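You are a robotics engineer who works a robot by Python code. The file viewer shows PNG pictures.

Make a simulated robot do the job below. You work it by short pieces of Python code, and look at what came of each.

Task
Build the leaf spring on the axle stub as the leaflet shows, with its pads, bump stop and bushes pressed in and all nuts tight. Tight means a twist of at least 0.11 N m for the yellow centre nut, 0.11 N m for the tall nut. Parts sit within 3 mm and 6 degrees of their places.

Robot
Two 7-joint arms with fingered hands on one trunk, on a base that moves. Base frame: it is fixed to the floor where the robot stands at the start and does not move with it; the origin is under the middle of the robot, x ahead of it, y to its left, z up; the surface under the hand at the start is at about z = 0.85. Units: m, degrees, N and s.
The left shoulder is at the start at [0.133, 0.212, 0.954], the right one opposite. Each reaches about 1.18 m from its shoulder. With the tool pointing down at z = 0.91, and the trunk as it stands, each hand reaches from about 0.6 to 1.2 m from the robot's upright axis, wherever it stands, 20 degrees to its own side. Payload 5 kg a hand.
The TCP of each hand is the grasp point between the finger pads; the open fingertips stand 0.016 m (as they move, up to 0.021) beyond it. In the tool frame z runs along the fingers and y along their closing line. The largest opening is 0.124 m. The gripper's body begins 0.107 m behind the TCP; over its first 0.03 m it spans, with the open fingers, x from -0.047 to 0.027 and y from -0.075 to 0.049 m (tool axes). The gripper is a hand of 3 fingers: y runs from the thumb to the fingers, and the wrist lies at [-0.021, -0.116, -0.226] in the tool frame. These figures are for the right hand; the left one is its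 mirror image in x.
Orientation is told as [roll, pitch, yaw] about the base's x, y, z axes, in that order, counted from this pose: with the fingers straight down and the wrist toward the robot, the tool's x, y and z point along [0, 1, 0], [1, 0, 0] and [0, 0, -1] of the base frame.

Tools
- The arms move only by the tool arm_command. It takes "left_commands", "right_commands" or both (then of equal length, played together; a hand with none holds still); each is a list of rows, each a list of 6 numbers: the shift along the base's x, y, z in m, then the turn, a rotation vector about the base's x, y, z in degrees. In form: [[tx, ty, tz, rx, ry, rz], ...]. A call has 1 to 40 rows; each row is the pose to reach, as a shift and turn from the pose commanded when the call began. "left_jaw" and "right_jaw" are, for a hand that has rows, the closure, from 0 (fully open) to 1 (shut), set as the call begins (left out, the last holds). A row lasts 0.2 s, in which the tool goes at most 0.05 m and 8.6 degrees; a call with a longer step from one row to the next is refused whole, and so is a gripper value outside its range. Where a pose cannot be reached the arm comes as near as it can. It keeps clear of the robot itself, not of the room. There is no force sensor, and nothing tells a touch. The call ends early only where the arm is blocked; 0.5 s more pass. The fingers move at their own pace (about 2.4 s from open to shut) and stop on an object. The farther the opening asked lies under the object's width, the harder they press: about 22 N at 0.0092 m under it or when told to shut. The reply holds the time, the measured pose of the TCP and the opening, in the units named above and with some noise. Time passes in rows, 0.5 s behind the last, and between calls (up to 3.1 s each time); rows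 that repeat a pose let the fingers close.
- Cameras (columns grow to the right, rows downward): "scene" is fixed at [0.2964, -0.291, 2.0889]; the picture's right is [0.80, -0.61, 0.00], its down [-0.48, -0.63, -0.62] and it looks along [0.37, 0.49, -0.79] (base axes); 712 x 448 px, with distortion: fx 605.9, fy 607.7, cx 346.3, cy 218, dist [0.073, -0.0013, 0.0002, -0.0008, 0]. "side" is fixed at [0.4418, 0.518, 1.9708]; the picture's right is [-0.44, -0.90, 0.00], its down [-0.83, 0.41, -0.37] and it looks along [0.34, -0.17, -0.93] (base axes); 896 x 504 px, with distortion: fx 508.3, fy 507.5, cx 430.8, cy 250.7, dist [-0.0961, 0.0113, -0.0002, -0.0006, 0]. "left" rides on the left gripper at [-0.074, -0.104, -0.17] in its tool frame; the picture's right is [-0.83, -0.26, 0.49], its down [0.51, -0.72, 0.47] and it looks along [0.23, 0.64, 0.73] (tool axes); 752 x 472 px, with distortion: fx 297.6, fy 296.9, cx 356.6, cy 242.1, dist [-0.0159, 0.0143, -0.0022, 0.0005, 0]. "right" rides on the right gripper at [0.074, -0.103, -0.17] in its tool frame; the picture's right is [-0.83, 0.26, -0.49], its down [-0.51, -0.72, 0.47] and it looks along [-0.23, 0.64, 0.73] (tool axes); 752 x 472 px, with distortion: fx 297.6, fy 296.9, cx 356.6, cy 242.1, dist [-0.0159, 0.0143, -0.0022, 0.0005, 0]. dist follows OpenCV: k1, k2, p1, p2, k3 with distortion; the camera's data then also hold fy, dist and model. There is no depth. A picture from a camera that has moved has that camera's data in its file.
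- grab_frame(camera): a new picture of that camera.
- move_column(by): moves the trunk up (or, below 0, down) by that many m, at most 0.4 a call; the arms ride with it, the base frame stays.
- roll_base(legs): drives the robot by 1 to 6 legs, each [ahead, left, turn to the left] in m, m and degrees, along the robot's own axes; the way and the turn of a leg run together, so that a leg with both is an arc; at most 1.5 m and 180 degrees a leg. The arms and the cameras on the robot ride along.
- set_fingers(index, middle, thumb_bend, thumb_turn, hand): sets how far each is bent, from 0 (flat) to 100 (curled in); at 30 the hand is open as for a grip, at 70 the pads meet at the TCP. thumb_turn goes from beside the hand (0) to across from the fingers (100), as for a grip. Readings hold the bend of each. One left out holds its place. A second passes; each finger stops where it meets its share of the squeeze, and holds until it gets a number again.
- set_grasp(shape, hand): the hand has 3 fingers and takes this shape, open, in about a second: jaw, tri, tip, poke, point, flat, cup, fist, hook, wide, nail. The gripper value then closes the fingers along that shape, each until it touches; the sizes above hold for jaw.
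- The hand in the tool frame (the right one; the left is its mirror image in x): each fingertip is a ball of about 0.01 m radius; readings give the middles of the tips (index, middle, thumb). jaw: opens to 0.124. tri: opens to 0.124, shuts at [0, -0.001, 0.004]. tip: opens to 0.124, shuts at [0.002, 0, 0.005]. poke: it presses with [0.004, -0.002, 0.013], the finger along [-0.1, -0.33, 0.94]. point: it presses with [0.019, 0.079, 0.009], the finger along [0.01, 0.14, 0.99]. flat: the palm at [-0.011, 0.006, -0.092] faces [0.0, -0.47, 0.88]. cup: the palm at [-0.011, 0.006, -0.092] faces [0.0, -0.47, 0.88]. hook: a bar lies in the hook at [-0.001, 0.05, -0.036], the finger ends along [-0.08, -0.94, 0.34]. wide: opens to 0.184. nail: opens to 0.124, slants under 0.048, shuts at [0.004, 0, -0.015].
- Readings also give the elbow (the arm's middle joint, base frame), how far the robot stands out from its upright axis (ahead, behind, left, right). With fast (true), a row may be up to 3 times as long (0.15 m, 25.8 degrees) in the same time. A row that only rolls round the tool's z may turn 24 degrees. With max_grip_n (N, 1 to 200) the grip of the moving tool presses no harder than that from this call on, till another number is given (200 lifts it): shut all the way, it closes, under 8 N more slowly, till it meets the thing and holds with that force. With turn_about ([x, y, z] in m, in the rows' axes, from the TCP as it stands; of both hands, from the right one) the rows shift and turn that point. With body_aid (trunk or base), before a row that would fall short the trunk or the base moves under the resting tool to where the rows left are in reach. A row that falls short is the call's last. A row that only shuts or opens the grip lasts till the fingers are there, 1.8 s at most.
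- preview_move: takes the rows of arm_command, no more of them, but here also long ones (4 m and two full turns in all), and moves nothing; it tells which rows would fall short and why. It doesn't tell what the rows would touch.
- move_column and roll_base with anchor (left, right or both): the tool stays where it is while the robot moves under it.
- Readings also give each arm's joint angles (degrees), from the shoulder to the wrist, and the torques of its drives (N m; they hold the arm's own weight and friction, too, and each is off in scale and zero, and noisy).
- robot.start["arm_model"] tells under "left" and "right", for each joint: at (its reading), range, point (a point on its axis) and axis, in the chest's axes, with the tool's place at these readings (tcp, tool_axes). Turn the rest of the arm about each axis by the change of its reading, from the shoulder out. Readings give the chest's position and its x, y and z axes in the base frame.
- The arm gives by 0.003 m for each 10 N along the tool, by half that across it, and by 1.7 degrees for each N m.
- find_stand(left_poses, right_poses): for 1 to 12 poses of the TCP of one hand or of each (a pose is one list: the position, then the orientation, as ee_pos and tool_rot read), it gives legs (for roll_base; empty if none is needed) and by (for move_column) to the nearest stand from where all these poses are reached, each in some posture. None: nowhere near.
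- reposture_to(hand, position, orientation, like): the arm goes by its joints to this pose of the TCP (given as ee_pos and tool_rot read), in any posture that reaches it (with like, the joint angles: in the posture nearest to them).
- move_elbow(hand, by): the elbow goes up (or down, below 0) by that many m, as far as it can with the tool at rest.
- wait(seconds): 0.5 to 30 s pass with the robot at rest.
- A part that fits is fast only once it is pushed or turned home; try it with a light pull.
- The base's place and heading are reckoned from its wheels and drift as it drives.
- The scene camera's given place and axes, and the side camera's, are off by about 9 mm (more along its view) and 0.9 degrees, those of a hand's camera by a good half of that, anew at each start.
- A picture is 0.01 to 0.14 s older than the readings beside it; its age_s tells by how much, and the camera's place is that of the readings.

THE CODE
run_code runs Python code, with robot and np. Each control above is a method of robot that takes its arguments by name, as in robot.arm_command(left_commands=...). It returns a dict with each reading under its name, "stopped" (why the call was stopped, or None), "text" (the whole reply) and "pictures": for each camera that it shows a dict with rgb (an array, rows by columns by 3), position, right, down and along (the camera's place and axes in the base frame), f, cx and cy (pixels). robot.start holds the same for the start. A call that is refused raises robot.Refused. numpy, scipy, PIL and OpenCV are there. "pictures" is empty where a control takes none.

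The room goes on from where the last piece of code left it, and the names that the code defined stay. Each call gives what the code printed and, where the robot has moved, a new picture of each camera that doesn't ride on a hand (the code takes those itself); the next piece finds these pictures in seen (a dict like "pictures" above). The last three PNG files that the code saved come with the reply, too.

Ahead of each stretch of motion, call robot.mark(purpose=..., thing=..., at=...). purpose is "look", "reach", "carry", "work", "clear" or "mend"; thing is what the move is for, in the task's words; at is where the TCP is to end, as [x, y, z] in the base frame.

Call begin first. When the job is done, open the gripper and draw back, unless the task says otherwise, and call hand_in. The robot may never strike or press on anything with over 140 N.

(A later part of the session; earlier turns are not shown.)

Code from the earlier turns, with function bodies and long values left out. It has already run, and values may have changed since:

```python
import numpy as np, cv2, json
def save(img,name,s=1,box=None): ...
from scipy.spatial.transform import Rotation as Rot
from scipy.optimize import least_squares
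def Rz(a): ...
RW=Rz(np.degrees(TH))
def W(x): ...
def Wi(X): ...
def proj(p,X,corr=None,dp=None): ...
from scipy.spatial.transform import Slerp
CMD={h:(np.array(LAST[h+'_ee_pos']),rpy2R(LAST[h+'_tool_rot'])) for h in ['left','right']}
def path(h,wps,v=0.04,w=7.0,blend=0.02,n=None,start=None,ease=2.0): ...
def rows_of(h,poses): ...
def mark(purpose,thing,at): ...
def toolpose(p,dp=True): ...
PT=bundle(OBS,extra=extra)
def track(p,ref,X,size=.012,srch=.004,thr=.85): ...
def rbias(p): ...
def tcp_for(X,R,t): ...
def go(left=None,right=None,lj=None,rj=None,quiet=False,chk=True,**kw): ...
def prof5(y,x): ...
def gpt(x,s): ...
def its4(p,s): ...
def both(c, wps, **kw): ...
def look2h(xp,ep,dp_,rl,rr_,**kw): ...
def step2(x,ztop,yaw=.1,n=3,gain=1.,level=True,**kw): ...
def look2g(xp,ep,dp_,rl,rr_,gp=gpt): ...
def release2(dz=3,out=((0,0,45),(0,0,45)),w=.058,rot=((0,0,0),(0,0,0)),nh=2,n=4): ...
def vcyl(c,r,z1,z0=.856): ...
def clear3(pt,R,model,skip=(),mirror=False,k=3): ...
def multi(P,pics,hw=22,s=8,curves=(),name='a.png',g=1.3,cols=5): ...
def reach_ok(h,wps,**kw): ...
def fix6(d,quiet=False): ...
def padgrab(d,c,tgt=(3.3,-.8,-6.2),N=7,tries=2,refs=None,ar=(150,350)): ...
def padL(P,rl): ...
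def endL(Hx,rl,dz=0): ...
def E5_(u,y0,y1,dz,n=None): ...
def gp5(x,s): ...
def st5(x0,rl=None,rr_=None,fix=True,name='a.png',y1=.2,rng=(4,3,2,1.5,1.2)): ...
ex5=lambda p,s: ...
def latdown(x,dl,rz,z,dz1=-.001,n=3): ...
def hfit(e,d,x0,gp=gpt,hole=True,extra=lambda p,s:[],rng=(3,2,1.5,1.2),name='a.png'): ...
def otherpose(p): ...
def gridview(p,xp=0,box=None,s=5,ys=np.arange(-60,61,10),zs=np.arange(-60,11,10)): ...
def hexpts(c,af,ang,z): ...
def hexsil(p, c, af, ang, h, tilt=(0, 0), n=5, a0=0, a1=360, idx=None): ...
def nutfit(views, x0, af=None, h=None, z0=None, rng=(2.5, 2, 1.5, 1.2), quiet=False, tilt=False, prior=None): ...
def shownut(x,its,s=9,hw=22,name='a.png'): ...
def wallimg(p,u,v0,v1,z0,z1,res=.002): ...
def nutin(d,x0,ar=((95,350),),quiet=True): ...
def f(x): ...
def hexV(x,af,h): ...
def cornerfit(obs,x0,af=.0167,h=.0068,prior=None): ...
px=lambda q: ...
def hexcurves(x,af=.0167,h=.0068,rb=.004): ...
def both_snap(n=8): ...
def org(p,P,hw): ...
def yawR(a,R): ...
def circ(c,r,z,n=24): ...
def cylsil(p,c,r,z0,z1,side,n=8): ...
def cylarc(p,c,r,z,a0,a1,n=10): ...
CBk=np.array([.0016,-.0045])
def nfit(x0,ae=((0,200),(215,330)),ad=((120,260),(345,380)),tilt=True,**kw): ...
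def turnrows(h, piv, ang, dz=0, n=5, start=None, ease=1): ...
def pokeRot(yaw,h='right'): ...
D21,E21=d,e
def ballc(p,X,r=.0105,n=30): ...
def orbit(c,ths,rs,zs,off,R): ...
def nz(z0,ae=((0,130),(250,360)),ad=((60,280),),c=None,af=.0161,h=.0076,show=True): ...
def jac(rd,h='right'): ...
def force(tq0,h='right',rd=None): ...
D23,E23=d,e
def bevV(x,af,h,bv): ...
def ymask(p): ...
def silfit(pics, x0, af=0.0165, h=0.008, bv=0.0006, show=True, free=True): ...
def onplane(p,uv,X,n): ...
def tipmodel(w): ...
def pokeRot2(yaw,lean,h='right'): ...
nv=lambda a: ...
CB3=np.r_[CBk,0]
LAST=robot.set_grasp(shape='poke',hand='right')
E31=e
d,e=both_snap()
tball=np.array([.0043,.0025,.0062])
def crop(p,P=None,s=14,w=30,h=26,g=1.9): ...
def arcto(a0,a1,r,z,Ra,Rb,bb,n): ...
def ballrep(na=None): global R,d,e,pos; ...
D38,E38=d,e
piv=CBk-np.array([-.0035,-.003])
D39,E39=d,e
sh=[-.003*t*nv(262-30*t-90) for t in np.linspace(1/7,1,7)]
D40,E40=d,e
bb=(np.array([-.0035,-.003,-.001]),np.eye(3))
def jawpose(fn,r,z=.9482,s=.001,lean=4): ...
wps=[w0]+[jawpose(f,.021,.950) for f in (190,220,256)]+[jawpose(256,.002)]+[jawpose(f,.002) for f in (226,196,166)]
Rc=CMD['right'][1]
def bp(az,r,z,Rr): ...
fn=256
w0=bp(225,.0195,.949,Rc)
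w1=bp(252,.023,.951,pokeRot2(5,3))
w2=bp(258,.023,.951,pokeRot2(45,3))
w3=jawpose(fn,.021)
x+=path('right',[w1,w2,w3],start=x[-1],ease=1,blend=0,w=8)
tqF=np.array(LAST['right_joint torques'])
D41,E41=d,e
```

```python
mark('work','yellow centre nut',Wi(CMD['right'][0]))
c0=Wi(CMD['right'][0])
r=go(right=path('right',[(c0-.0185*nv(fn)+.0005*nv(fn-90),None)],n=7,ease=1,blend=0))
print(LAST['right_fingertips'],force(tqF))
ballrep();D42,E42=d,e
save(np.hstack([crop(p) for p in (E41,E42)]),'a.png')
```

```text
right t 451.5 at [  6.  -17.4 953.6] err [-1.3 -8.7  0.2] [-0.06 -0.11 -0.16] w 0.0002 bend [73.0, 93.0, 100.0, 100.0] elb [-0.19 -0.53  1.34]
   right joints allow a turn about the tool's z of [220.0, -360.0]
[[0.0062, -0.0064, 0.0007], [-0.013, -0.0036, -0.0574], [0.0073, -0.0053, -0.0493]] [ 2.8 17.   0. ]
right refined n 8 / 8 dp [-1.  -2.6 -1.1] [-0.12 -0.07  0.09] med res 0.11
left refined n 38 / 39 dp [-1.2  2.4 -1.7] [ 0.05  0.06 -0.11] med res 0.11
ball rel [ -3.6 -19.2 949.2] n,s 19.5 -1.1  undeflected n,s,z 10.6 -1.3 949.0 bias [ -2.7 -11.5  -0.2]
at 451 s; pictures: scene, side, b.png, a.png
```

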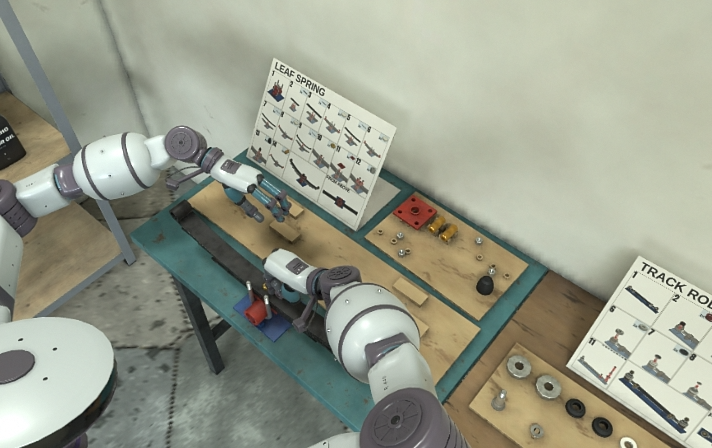

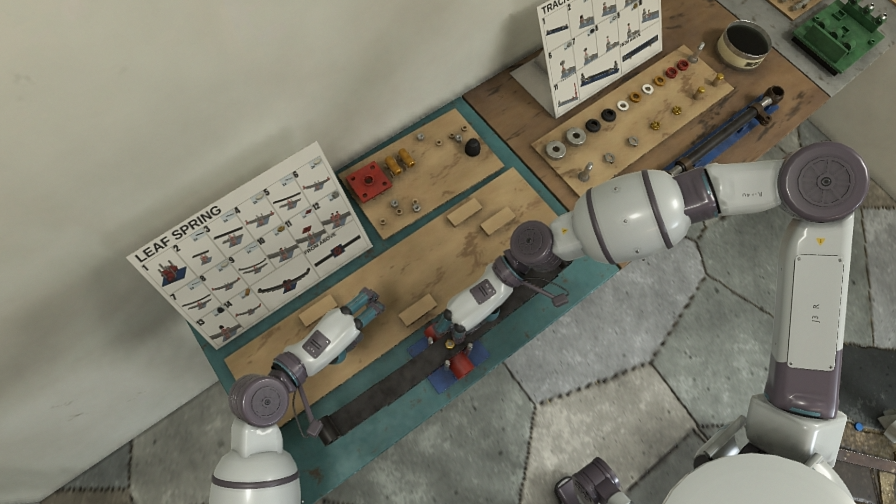

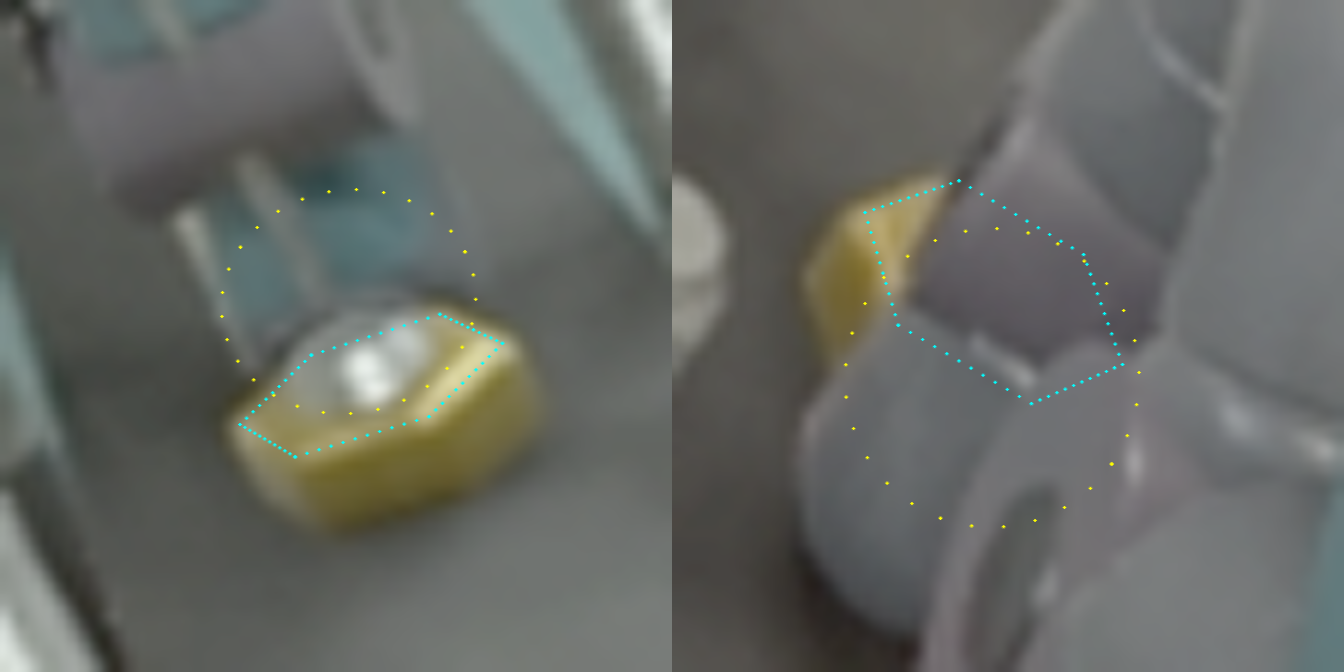

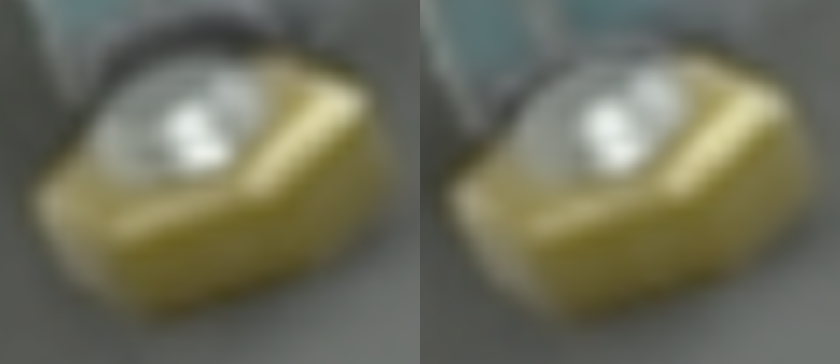

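```python
pos,R=toolpose(d)
Bc=Wi(pos+R@np.array([.006,-.0056,.0027]))-rbias(d)[0]   # the ball, in command space
p0,Ra=CMD['right'];ax=RW@Rz(85)@np.array([0,1.,0]);Q=Rot.from_rotvec(-np.radians(6)*ax).as_matrix()
p1=W(Bc)+Q@(p0-W(Bc))+RW@(-.012*nv(fn)+.002*nv(fn-90)+[0,0,-.002])
x=path('right',[(Wi(p1),Q@Ra)],n=4,ease=1)
piv=CBk-np.array([-.0037,-.0048])
x+=turnrows('right',piv,-30,0,n=7,start=x[-1])
r=go(right=x)
print(LAST['right_fingertips'],force(tqF),LAST['right_joint angles'])
fn=256-30
ballrep();D43,E43=d,e
save(np.hstack([crop(p) for p in (E41,E42,E43)]),'a.png')
```

```text
right t 454.2 at [  2.5 -10.9 958. ] err [ -6.8 -12.    6.1] [-0.12  0.56  0.41] w 0.0002 bend [76.0, 93.0, 100.0, 100.0] elb [-0.2  -0.61  1.23]
   right joints allow a turn about the tool's z of [130.0, -360.0]
[[0.0067, -0.0129, -0.0023], [-0.013, -0.0036, -0.0574], [0.0079, -0.0044, -0.0503]] [ 7.9 21.5 -5.4] [149.4, 47.9, -119.5, 130.9, 25.6, -18.5, 83.3]
right refined n 11 / 11 dp [-0.7 -2.9 -0.6] [-0.07 -0.    0.26] med res 0.25
left refined n 52 / 54 dp [ 0.8  1.9 -1.3] [-0.01  0.03 -0.06] med res 0.09
ball rel [-11.  -13.4 951. ] n,s 17.3 -1.4  undeflected n,s,z 1.2 -0.8 952.1 bias [ -6.9 -14.    4. ]
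at 454 s; pictures: scene, side, b.png, a.png
```

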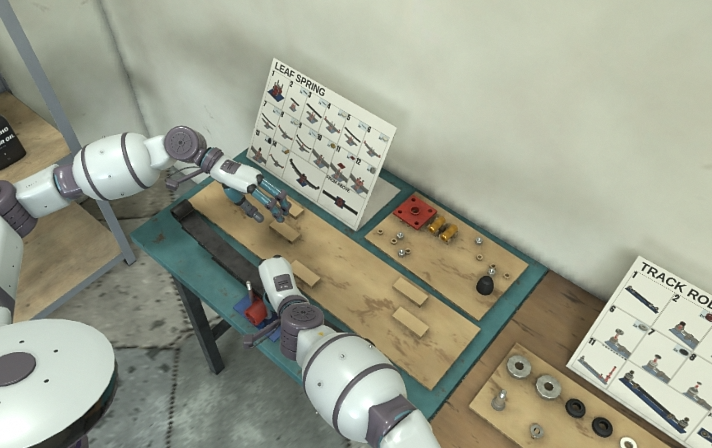

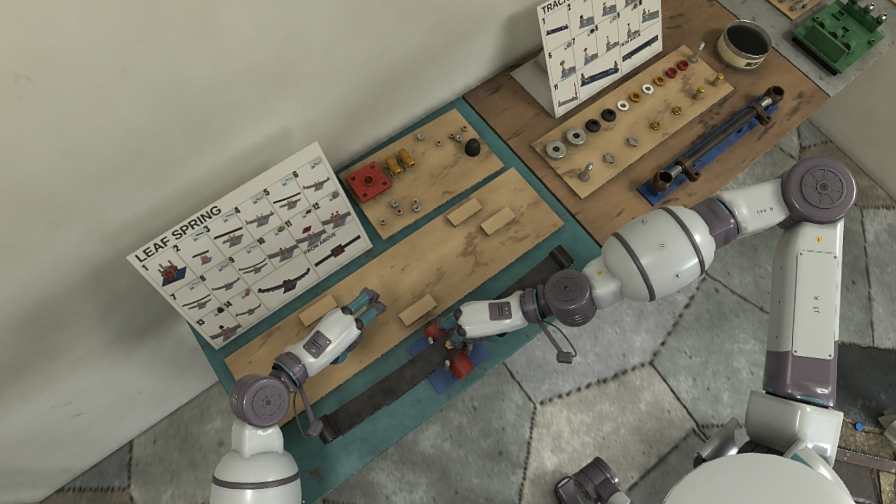

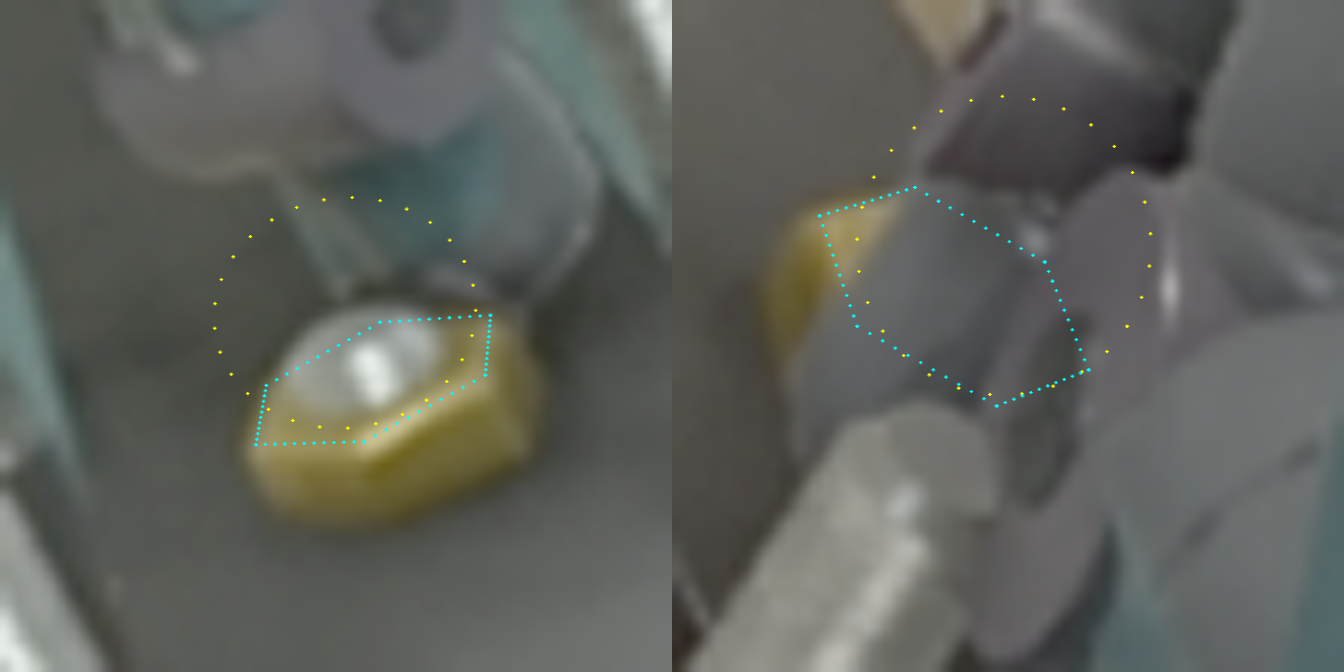

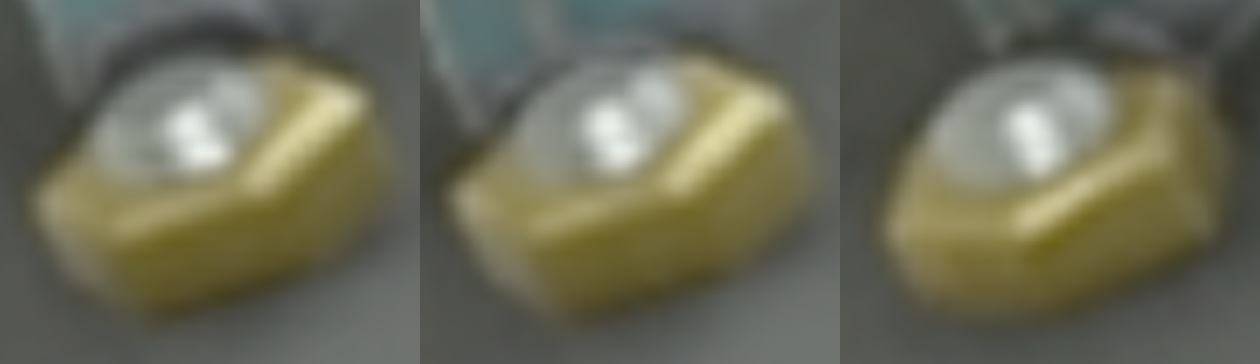

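```python
piv=CBk-np.array([-.0035,-.0035])
x=turnrows('right',piv,-55,-2,n=10)
r=go(right=x)
print(LAST['right_fingertips'],force(tqF),LAST['right_joint angles'])
fn=256-85
ballrep();D44,E44=d,e
save(np.hstack([crop(p) for p in (E41,E43,E44)]),'a.png')
```

```text
right t 456.6 at [ -3.5  -5.9 957.9] err [-12.8  -2.7   8. ] [0.65 0.22 0.85] w 0.0002 bend [75.0, 93.0, 100.0, 100.0] elb [-0.1  -0.46  1.21]
   right joints allow a turn about the tool's z of [50.0, -90.0]
[[0.0064, -0.0113, -0.0022], [-0.013, -0.0036, -0.0574], [0.0089, -0.004, -0.0497]] [18.1  3.6 -4.8] [140.1, 27.5, -105.2, 139.8, 29.7, -97.6, 117.3]
right refined n 10 / 10 dp [-2.5 -0.2 -1.1] [-0.03  0.02  0.03] med res 0.12
left refined n 38 / 39 dp [-0.8  1.5 -1.2] [ 0.09  0.08 -0.1 ] med res 0.1
ball rel [-16.1   3.6 952.4] n,s 16.5 1.0  undeflected n,s,z 1.9 1.8 953.0 bias [-14.3  -4.1   6.8]
at 457 s; pictures: scene, side, b.png, a.png
```

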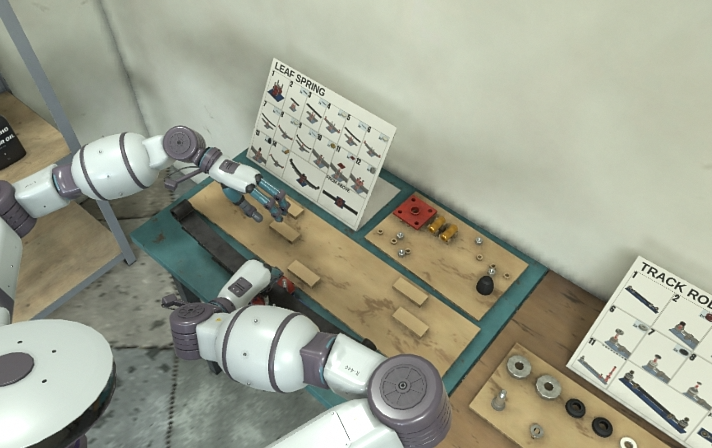

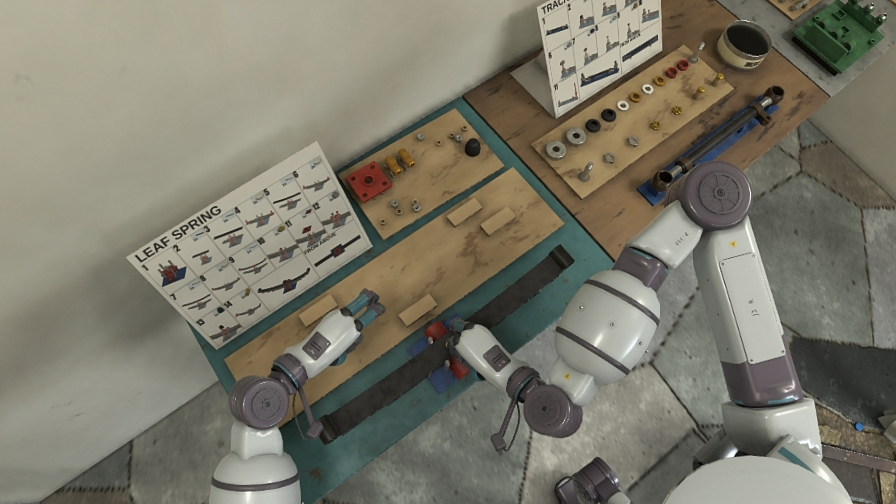

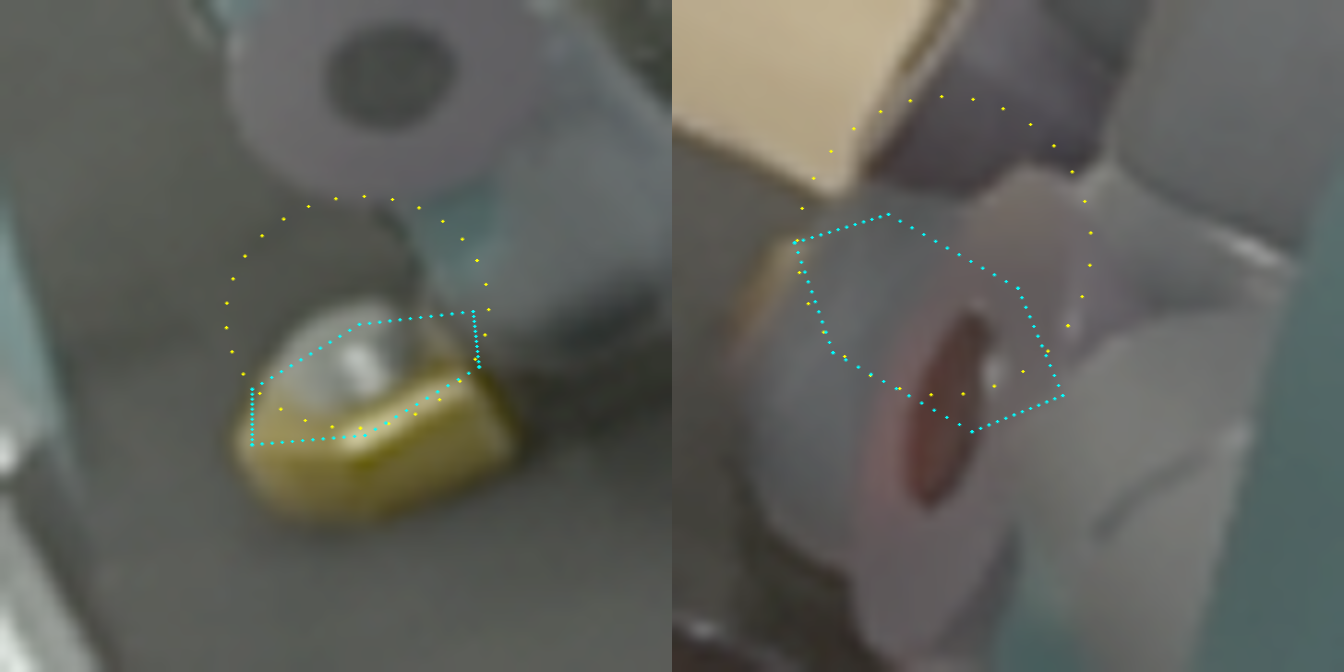

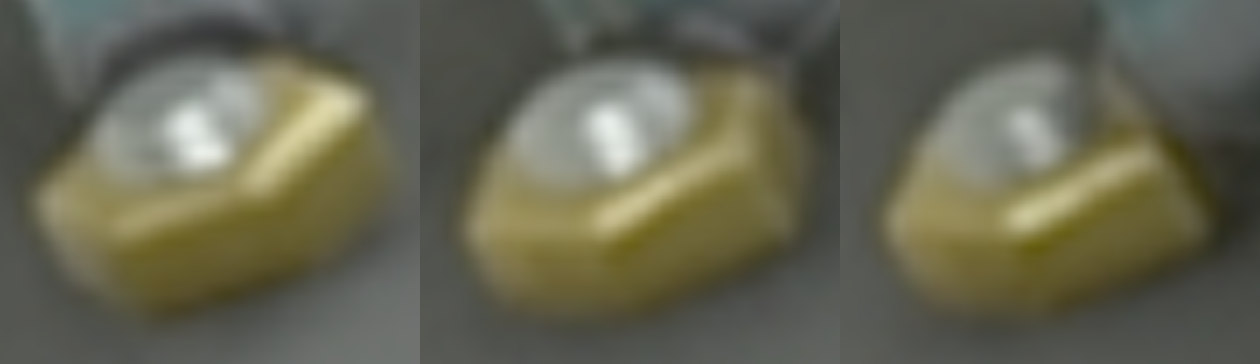

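```python
fn=161
x=turnrows('right',piv,-14,0,n=3)
p0,Ra=x[-1];c1=Wi(p0)-.008*nv(157)+[0,0,-.0035]
x[-1]=(W((Wi(p0)+c1)/2),Ra);x.append((W(c1),Ra))
x+=path('right',[(c1+.009*nv(157-90),None)],n=4,ease=1,start=x[-1])
r=go(right=x)
print(LAST['right_fingertips'],force(tqF),LAST['right_joint angles'])
ballrep();D45,E45=d,e
save(np.hstack([crop(p) for p in (E43,E44,E45)]),'a.png')
```

```text
right t 458.5 at [  5.7   2.9 956.2] err [-13.8   1.8   9.8] [0.88 0.41 0.7 ] w 0.0002 bend [76.0, 93.0, 100.0, 100.0] elb [-0.08 -0.38  1.27]
   right joints allow a turn about the tool's z of [40.0, -90.0]
[[0.0085, -0.014, -0.0041], [-0.013, -0.0036, -0.0574], [0.0076, -0.0041, -0.0505]] [ 25.3 -11.8  -6.9] [146.3, 16.9, -110.1, 133.7, 42.2, -105.9, 132.8]
right refined n 11 / 11 dp [-1.1  0.8 -1.7] [-0.04 -0.   -0.02] med res 0.21
left refined n 49 / 50 dp [ 0.6  2.1 -0.9] [0.01 0.05 0.02] med res 0.09
ball rel [ -7.8  19.  951.3] n,s 13.6 15.4  undeflected n,s,z -4.5 13.5 951.2 bias [-15.2   2.2   8.5]
at 459 s; pictures: scene, side, b.png, a.png
```

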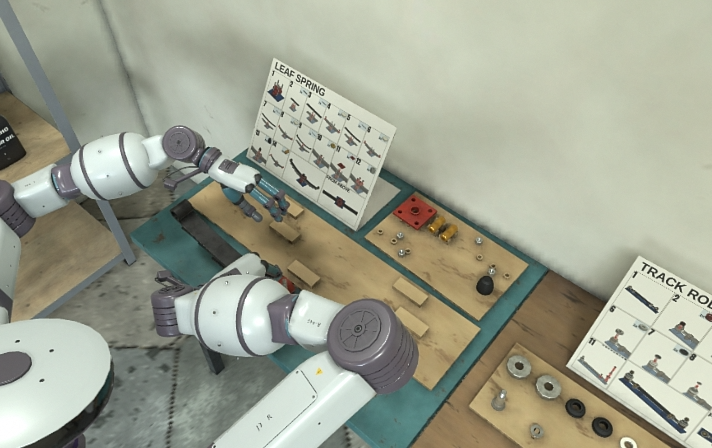

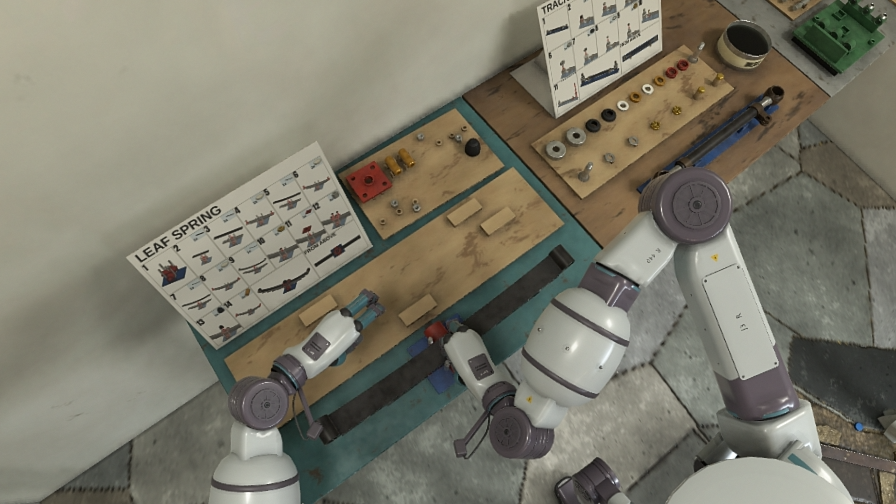

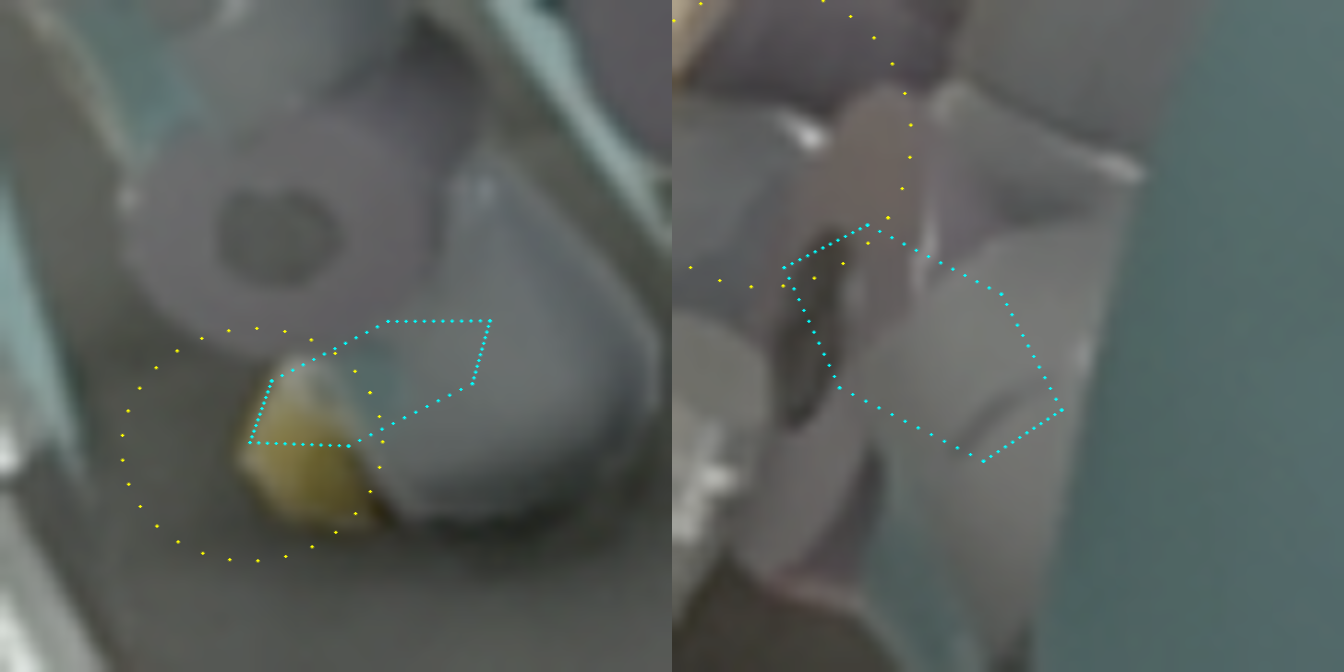

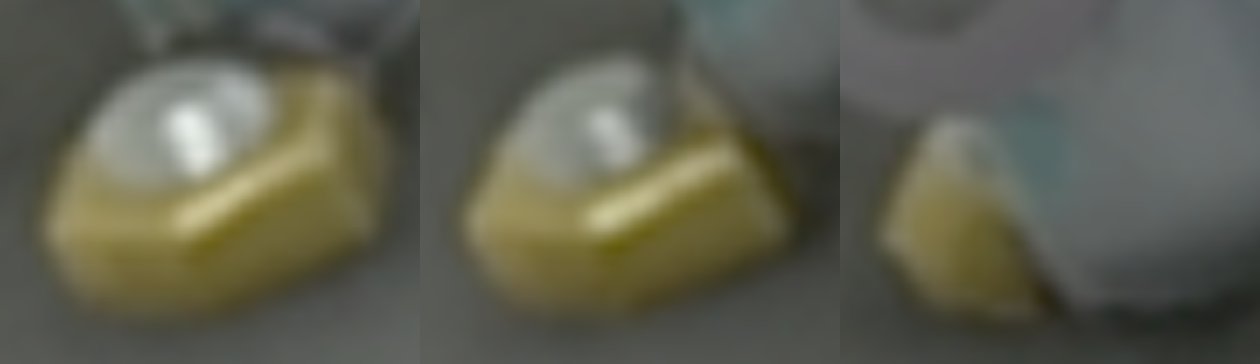

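```python
c0=Wi(CMD['right'][0]);pn=nv(157);pt_=nv(67)
x=path('right',[(c0+.012*pn+[0,0,.003],None),(c0+.014*pn-.012*pt_+[0,0,.003],None)],n=6,ease=1,blend=.004)
r=go(right=x)
print(LAST['right_fingertips'],force(tqF),LAST['right_joint angles'])
ballrep();D46,E46=d,e
save(np.hstack([crop(p) for p in (E43,E44,E46)]),'a.png')
```

```text
right t 460.1 at [ -4.9   7.4 954. ] err [-6.7 12.   4.6] [ 0.93 -0.02  1.  ] w 0.0002 bend [71.0, 93.0, 100.0, 100.0] elb [-0.08 -0.37  1.27]
   right joints allow a turn about the tool's z of [40.0, -100.0]
[[0.0048, -0.001, 0.0033], [-0.013, -0.0036, -0.0574], [0.01, -0.0036, -0.0501]] [ 15.1 -39.9   2.8] [146.6, 16.1, -110.0, 135.3, 42.5, -107.3, 134.4]
right refined n 13 / 13 dp [-0.6  0.5 -1.7] [-0.04 -0.05 -0.  ] med res 0.27
left refined n 19 / 20 dp [-0.2  2.4 -1.8] [ 0.05  0.07 -0.03] med res 0.18
ball rel [ -5.3  17.8 948.4] n,s 10.8 15.1  undeflected n,s,z 8.0 15.1 948.9 bias [-9.  13.4  3.3]
at 460 s; pictures: scene, side, b.png, a.png
```

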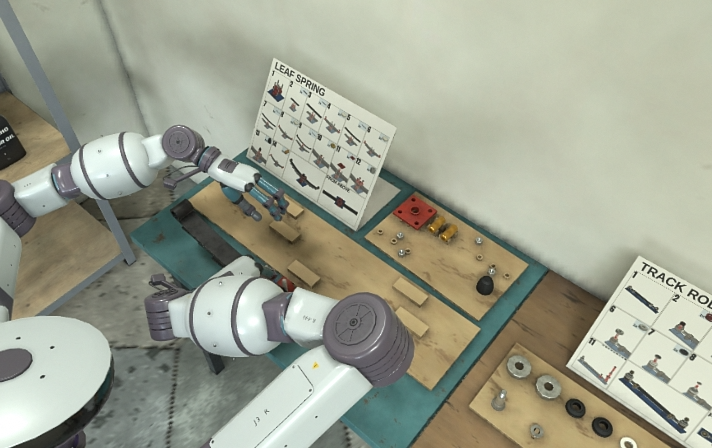

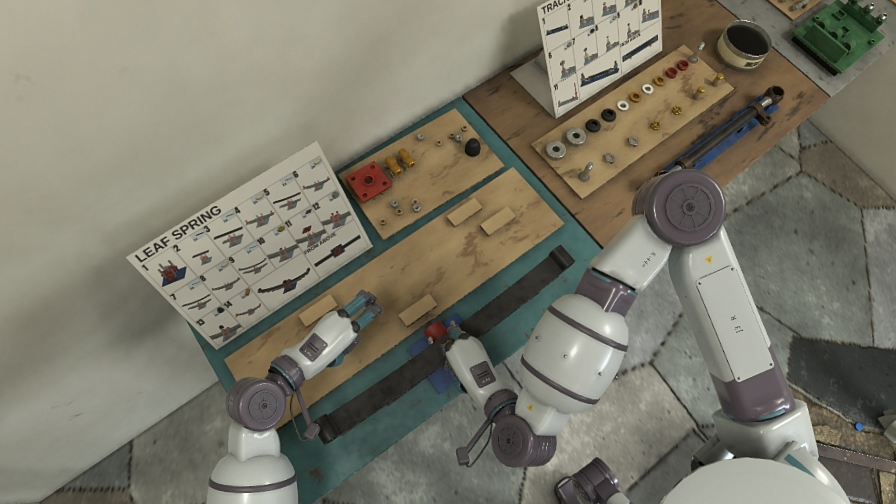

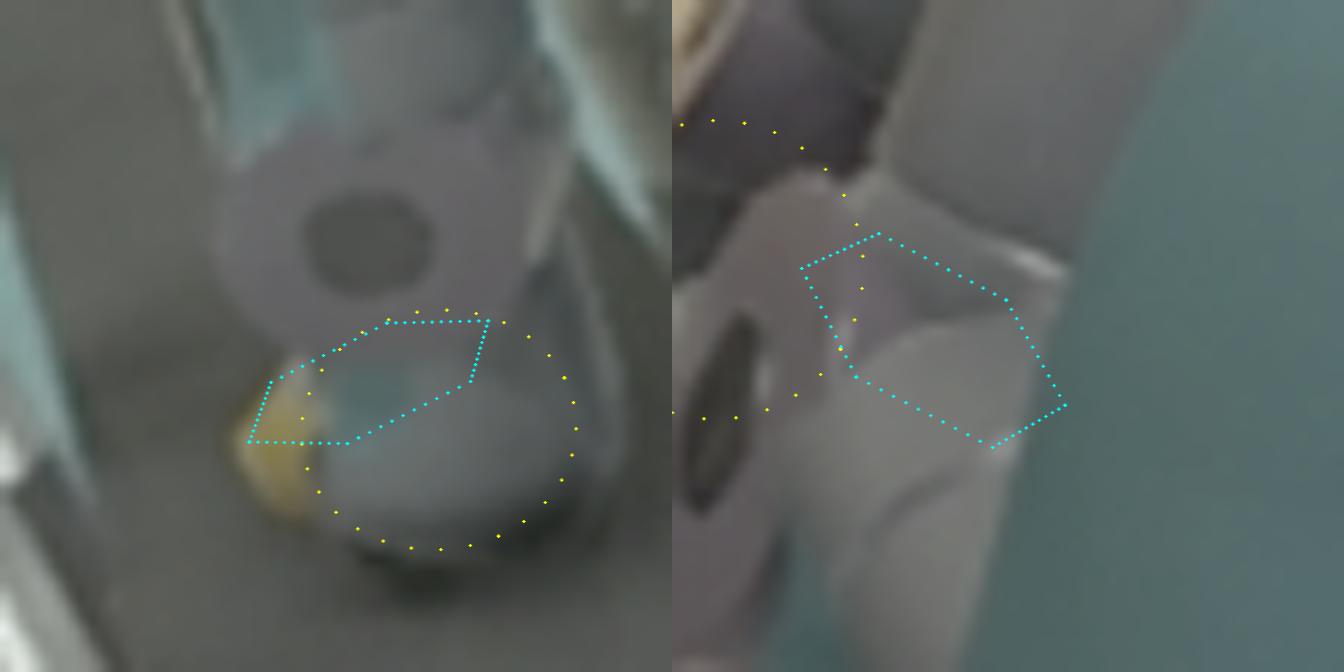

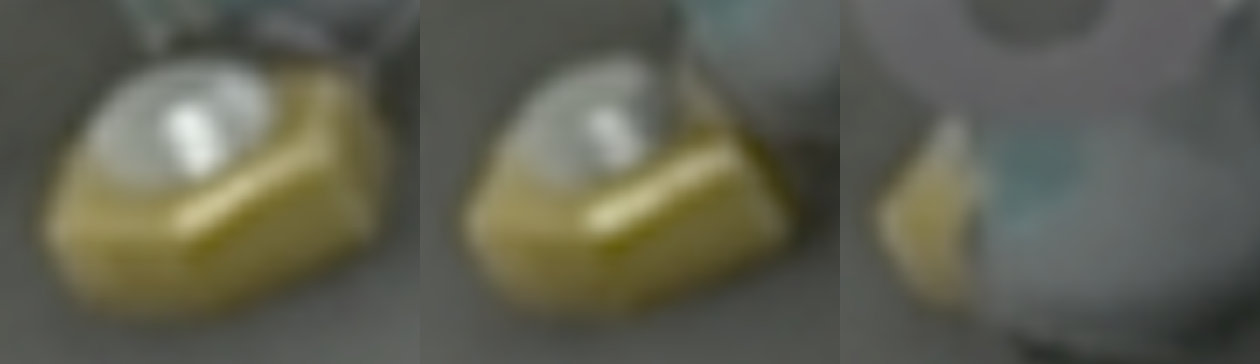

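```python
bb=(np.array([-.004,-.0025,-.001]),np.eye(3))
Rc=CMD['right'][1]
wps=[bp(108,.0215,.950,Rc),bp(150,.023,.953,Rc),bp(185,.025,.953,Rc)]
mark('clear','yellow centre nut',wps[-1][0])
r=go(right=path('right',wps,n=8,ease=1,blend=0),rj=1)
fn=25
ballrep();D47,E47=d,e
save(np.hstack([crop(p) for p in (E23,E41,E47)]),'a.png')
```

```text
right t 462.2 at [-27.7 -11.2 956.7] err [-2.2 -3.6 -1. ] [ 0.29 -0.05 -0.04] w 0.0002 bend [71.0, 93.0, 100.0, 100.0] elb [-0.09 -0.36  1.29]
   right joints allow a turn about the tool's z of [30.0, -100.0]
right refined n 23 / 23 dp [-0.6  0.2 -2.3] [-0.02 -0.06  0.18] med res 0.11
left refined n 56 / 58 dp [-0.1  2.  -1.2] [ 0.01  0.09 -0.03] med res 0.09
ball rel [-26.1  -0.9 951.8] n,s -24.0 -10.2  undeflected n,s,z -22.8 -8.7 951.8 bias [-3.5 -2.1 -2.3]
at 462 s; pictures: scene, side, b.png, a.png
```

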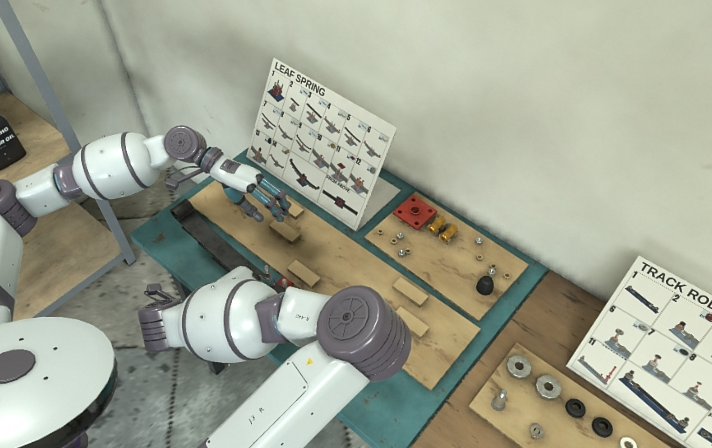

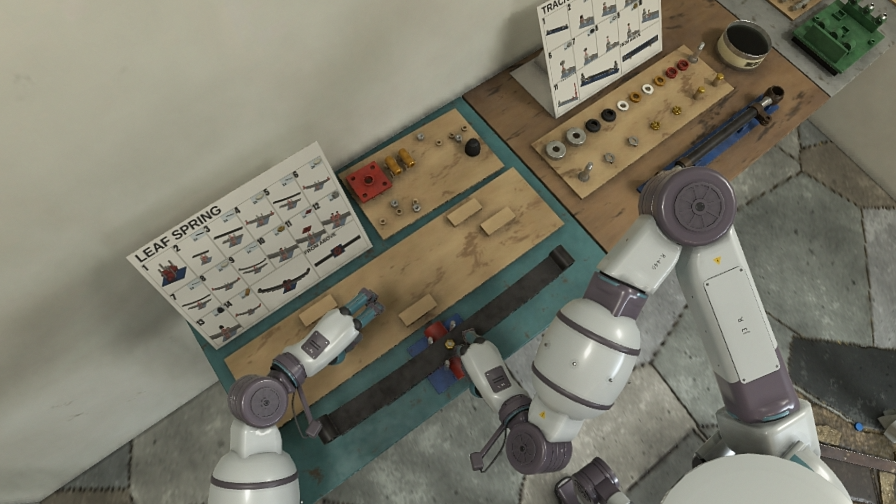

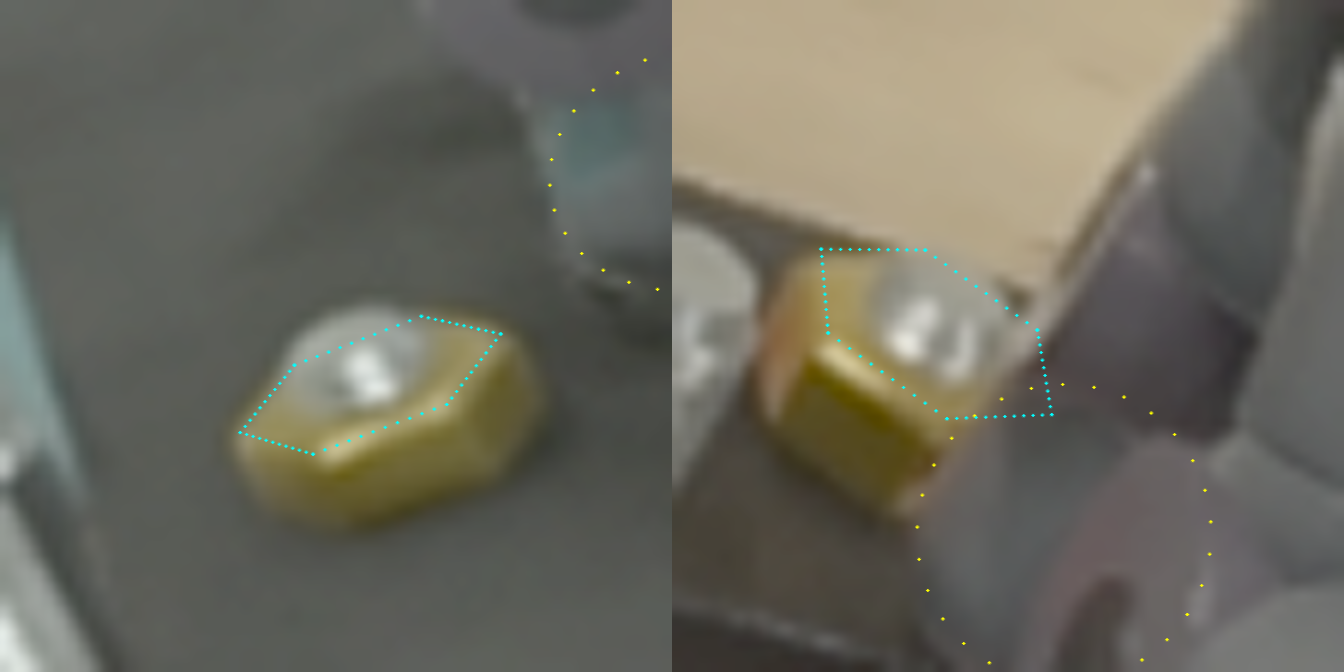

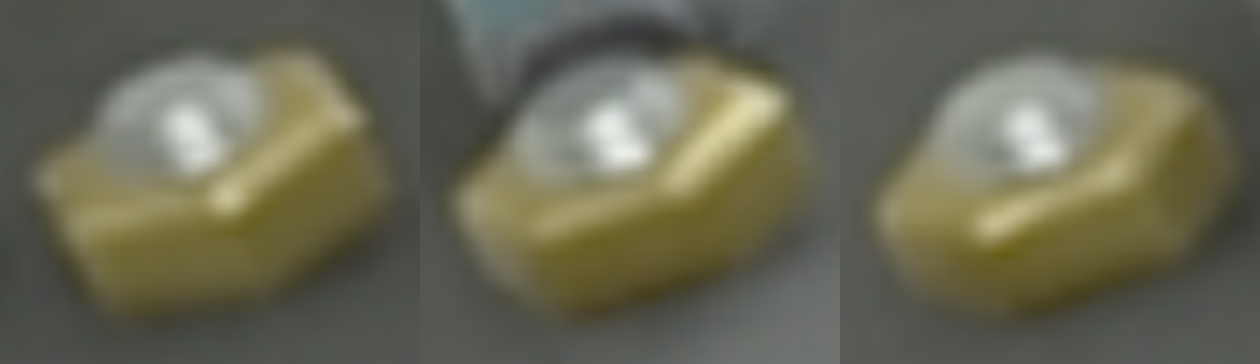

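```python
from scipy.ndimage import gaussian_filter
def render_sil(p,x,af,h,bv,o,N,sig,ss=6):
    uv=(proj(p,bevV(x,af,h,bv))-o+.5)*ss-.5
    im=np.zeros((N*ss,N*ss),np.uint8);cv2.fillConvexPoly(im,np.round(cv2.convexHull(uv.astype(np.float32))[:,0]*64).astype(np.int32),255,cv2.LINE_AA,6)
    return im.astype(np.float32)/255
def boltsil(p,c,z0,o,N,ss=6):
    X=np.vstack([circ(c,.005,z0),circ(c,.005,.9496),circ(c,.004,.9506)]);uv=(proj(p,X)-o+.5)*ss-.5
    im=np.zeros((N*ss,N*ss),np.uint8);cv2.fillConvexPoly(im,np.round(cv2.convexHull(uv.astype(np.float32))[:,0]*64).astype(np.int32),255,cv2.LINE_AA,6)
    return im.astype(np.float32)/255
def hfitnut(p,a0,z0=.947,af=.0165,h=.0082,bv=.0006,N=36):
    o=np.round(proj(p,W([*CBk,.944])))-N//2;o=o.astype(int)
    I=p['rgb'][o[1]:o[1]+N,o[0]:o[0]+N].astype(np.float32)
    Y=((I[...,0]+I[...,1])/2-I[...,2])/(I[...,:2].mean(2)+8)
    def model(x):
        m=render_sil(p,np.r_[x[0],CBk[1],x[1],x[2]],af,h,bv,o,N,1)*(1-boltsil(p,[x[0],CBk[1]],min(x[1],.9495),o,N))
        return cv2.resize(gaussian_filter(m,6*.9),(N,N),interpolation=cv2.INTER_AREA)
    def f(x):
        m=model(x).ravel();A=np.c_[m,np.ones_like(m)];k=np.linalg.lstsq(A,Y.ravel(),rcond=None)[0];return A@k-Y.ravel()
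    def J(x):
        st=np.array([2e-4,2e-4,2.]);return np.stack([(f(x+np.eye(3)[i]*st[i])-f(x-np.eye(3)[i]*st[i]))/2/st[i] for i in range(3)],1)
    s=least_squares(f,[CBk[0],z0,a0],jac=J,x_scale=[1e-3,1e-3,10],max_nfev=15)
    # local reference: tips of the two near legs
    off=[track(p,E21,PT[n],.006,.004,.7) for n in('uNL','uFL')];off=[q-proj(p,PT[n]) for q,n in zip(off,('uNL','uFL')) if q is not None]
    return s.x,np.mean(off,0) if off else None,np.sqrt(np.mean(s.fun**2))
for nm,a0,z0 in(('E21',10,.9535),('E23',59,.947),('E24',59,.947),('E26',20,.947),('E31',19,.947),('E36',55,.947),('E39',22,.947),('E41',15,.947),('E42',15,.947),('E43',45,.947),('E44',41,.947),('E47',27,.947)):
    x,off_,res=hfitnut(globals()[nm],a0,z0);print(nm,np.round(x*[1e3,1e3,1],2),None if off_ is None else np.round(off_,2),None if off_ is None else round(x[1]*1e3+off_@[.41,.91]*1.07,2),round(res,3))
```

```text
E21 [  1.59 953.58  13.43] [0. 0.] 953.58 0.089
E23 [  1.55 947.48  45.12] [-0.05 -0.19] 947.27 0.041
E24 [  1.39 947.57  48.73] [0.13 0.06] 947.69 0.036
E26 [  1.05 947.56  24.78] None None 0.051
E31 [  1.21 947.57  22.8 ] None None 0.048
E36 [  1.81 947.43  42.06] [0.08 0.21] 947.67 0.07
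E39 [  1.41 947.17  28.06] [-0.  -0.2] 946.97 0.07
E41 [  1.45 947.51  19.39] [ 0.09 -0.05] 947.49 0.075
E42 [  1.47 947.55  16.82] [-0.09 -0.15] 947.36 0.086
E43 [  1.59 947.11  36.34] [ 0.03 -0.34] 946.79 0.067
E44 [  2.25 947.06  44.66] [ 0.48 -0.17] 947.1 0.073
E47 [  1.47 947.25  28.21] [0.03 0.07] 947.33 0.041
at 462 s; pictures: none, as the robot has not moved
```

```python
bb=(np.array([-.003,-.0027,-.0015]),np.eye(3));fn=87
Rq=pokeRot2(11,3);S=Slerp([0,1],Rot.from_matrix([CMD['right'][1],Rq]))
cs=tcp_for(CB3+.0195*nv(fn)+.002*nv(fn-90)+[0,0,.948],Rq,tball)-bb[0]
wps=[bp(155,.022,.952,S(.3).as_matrix()),bp(130,.0215,.952,S(.55).as_matrix()),bp(105,.0215,.951,S(.8).as_matrix()),(cs,Rq)]
mark('reach','yellow centre nut',cs)
r=go(right=path('right',wps,n=7,ease=1,blend=0),rj=1)
tqF=np.array(LAST['right_joint torques']);print(LAST['right_fingertips'][0])
def ballrep(na=None):
    global d,e,pos,R
    d,e=both_snap();pos,R=toolpose(d);ft=np.array(LAST['right_fingertips'][0])+[-.0002,.0008,.002];B=Wi(pos+R@ft)-CB3;B2=Wi(pos+R@tball)-CB3
    print('ball rel',np.round(B*1000,1),'n,s',round(B@nv(fn)*1000,1),round(B@nv(fn-90)*1000,1),' undeflected n,s,z',round(B2@nv(fn)*1000,1),round(B2@nv(fn-90)*1000,1),round(B2[2]*1000,1),'bias',np.round(rbias(d)[0]*1000,1))
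    multi([.002,.004,.948],[e,d],hw=28,s=12,g=1.9,curves=lambda p:[ballc(p,pos+R@tball,.0086),hexcurves(np.r_[*CBk,.9468,fn if na is None else na,0,0],.016,.008)[0]],name='b.png')
ballrep();D48,E48=d,e
```

```text
right t 464.1 at [  1.    8.1 953.4] err [-3.  -3.9 -0.4] [ 0.08  0.16 -0.08] w 0.0002 bend [71.0, 93.0, 100.0, 100.0] elb [-0.12 -0.47  1.3 ]
   right joints allow a turn about the tool's z of [70.0, -70.0]
[0.0048, 0.0013, 0.0037]
right refined n 11 / 13 dp [-2.5 -0.1 -1.8] [-0.02 -0.01  0.02] med res 0.18
left refined n 53 / 55 dp [-0.3  1.9 -1.2] [ 0.03  0.07 -0.02] med res 0.08
ball rel [  0.3  19.1 948. ] n,s 19.1 -0.8  undeflected n,s,z 19.0 -0.1 947.6 bias [-5.2 -3.1 -1.9]
at 464 s; pictures: scene, side, b.png
```

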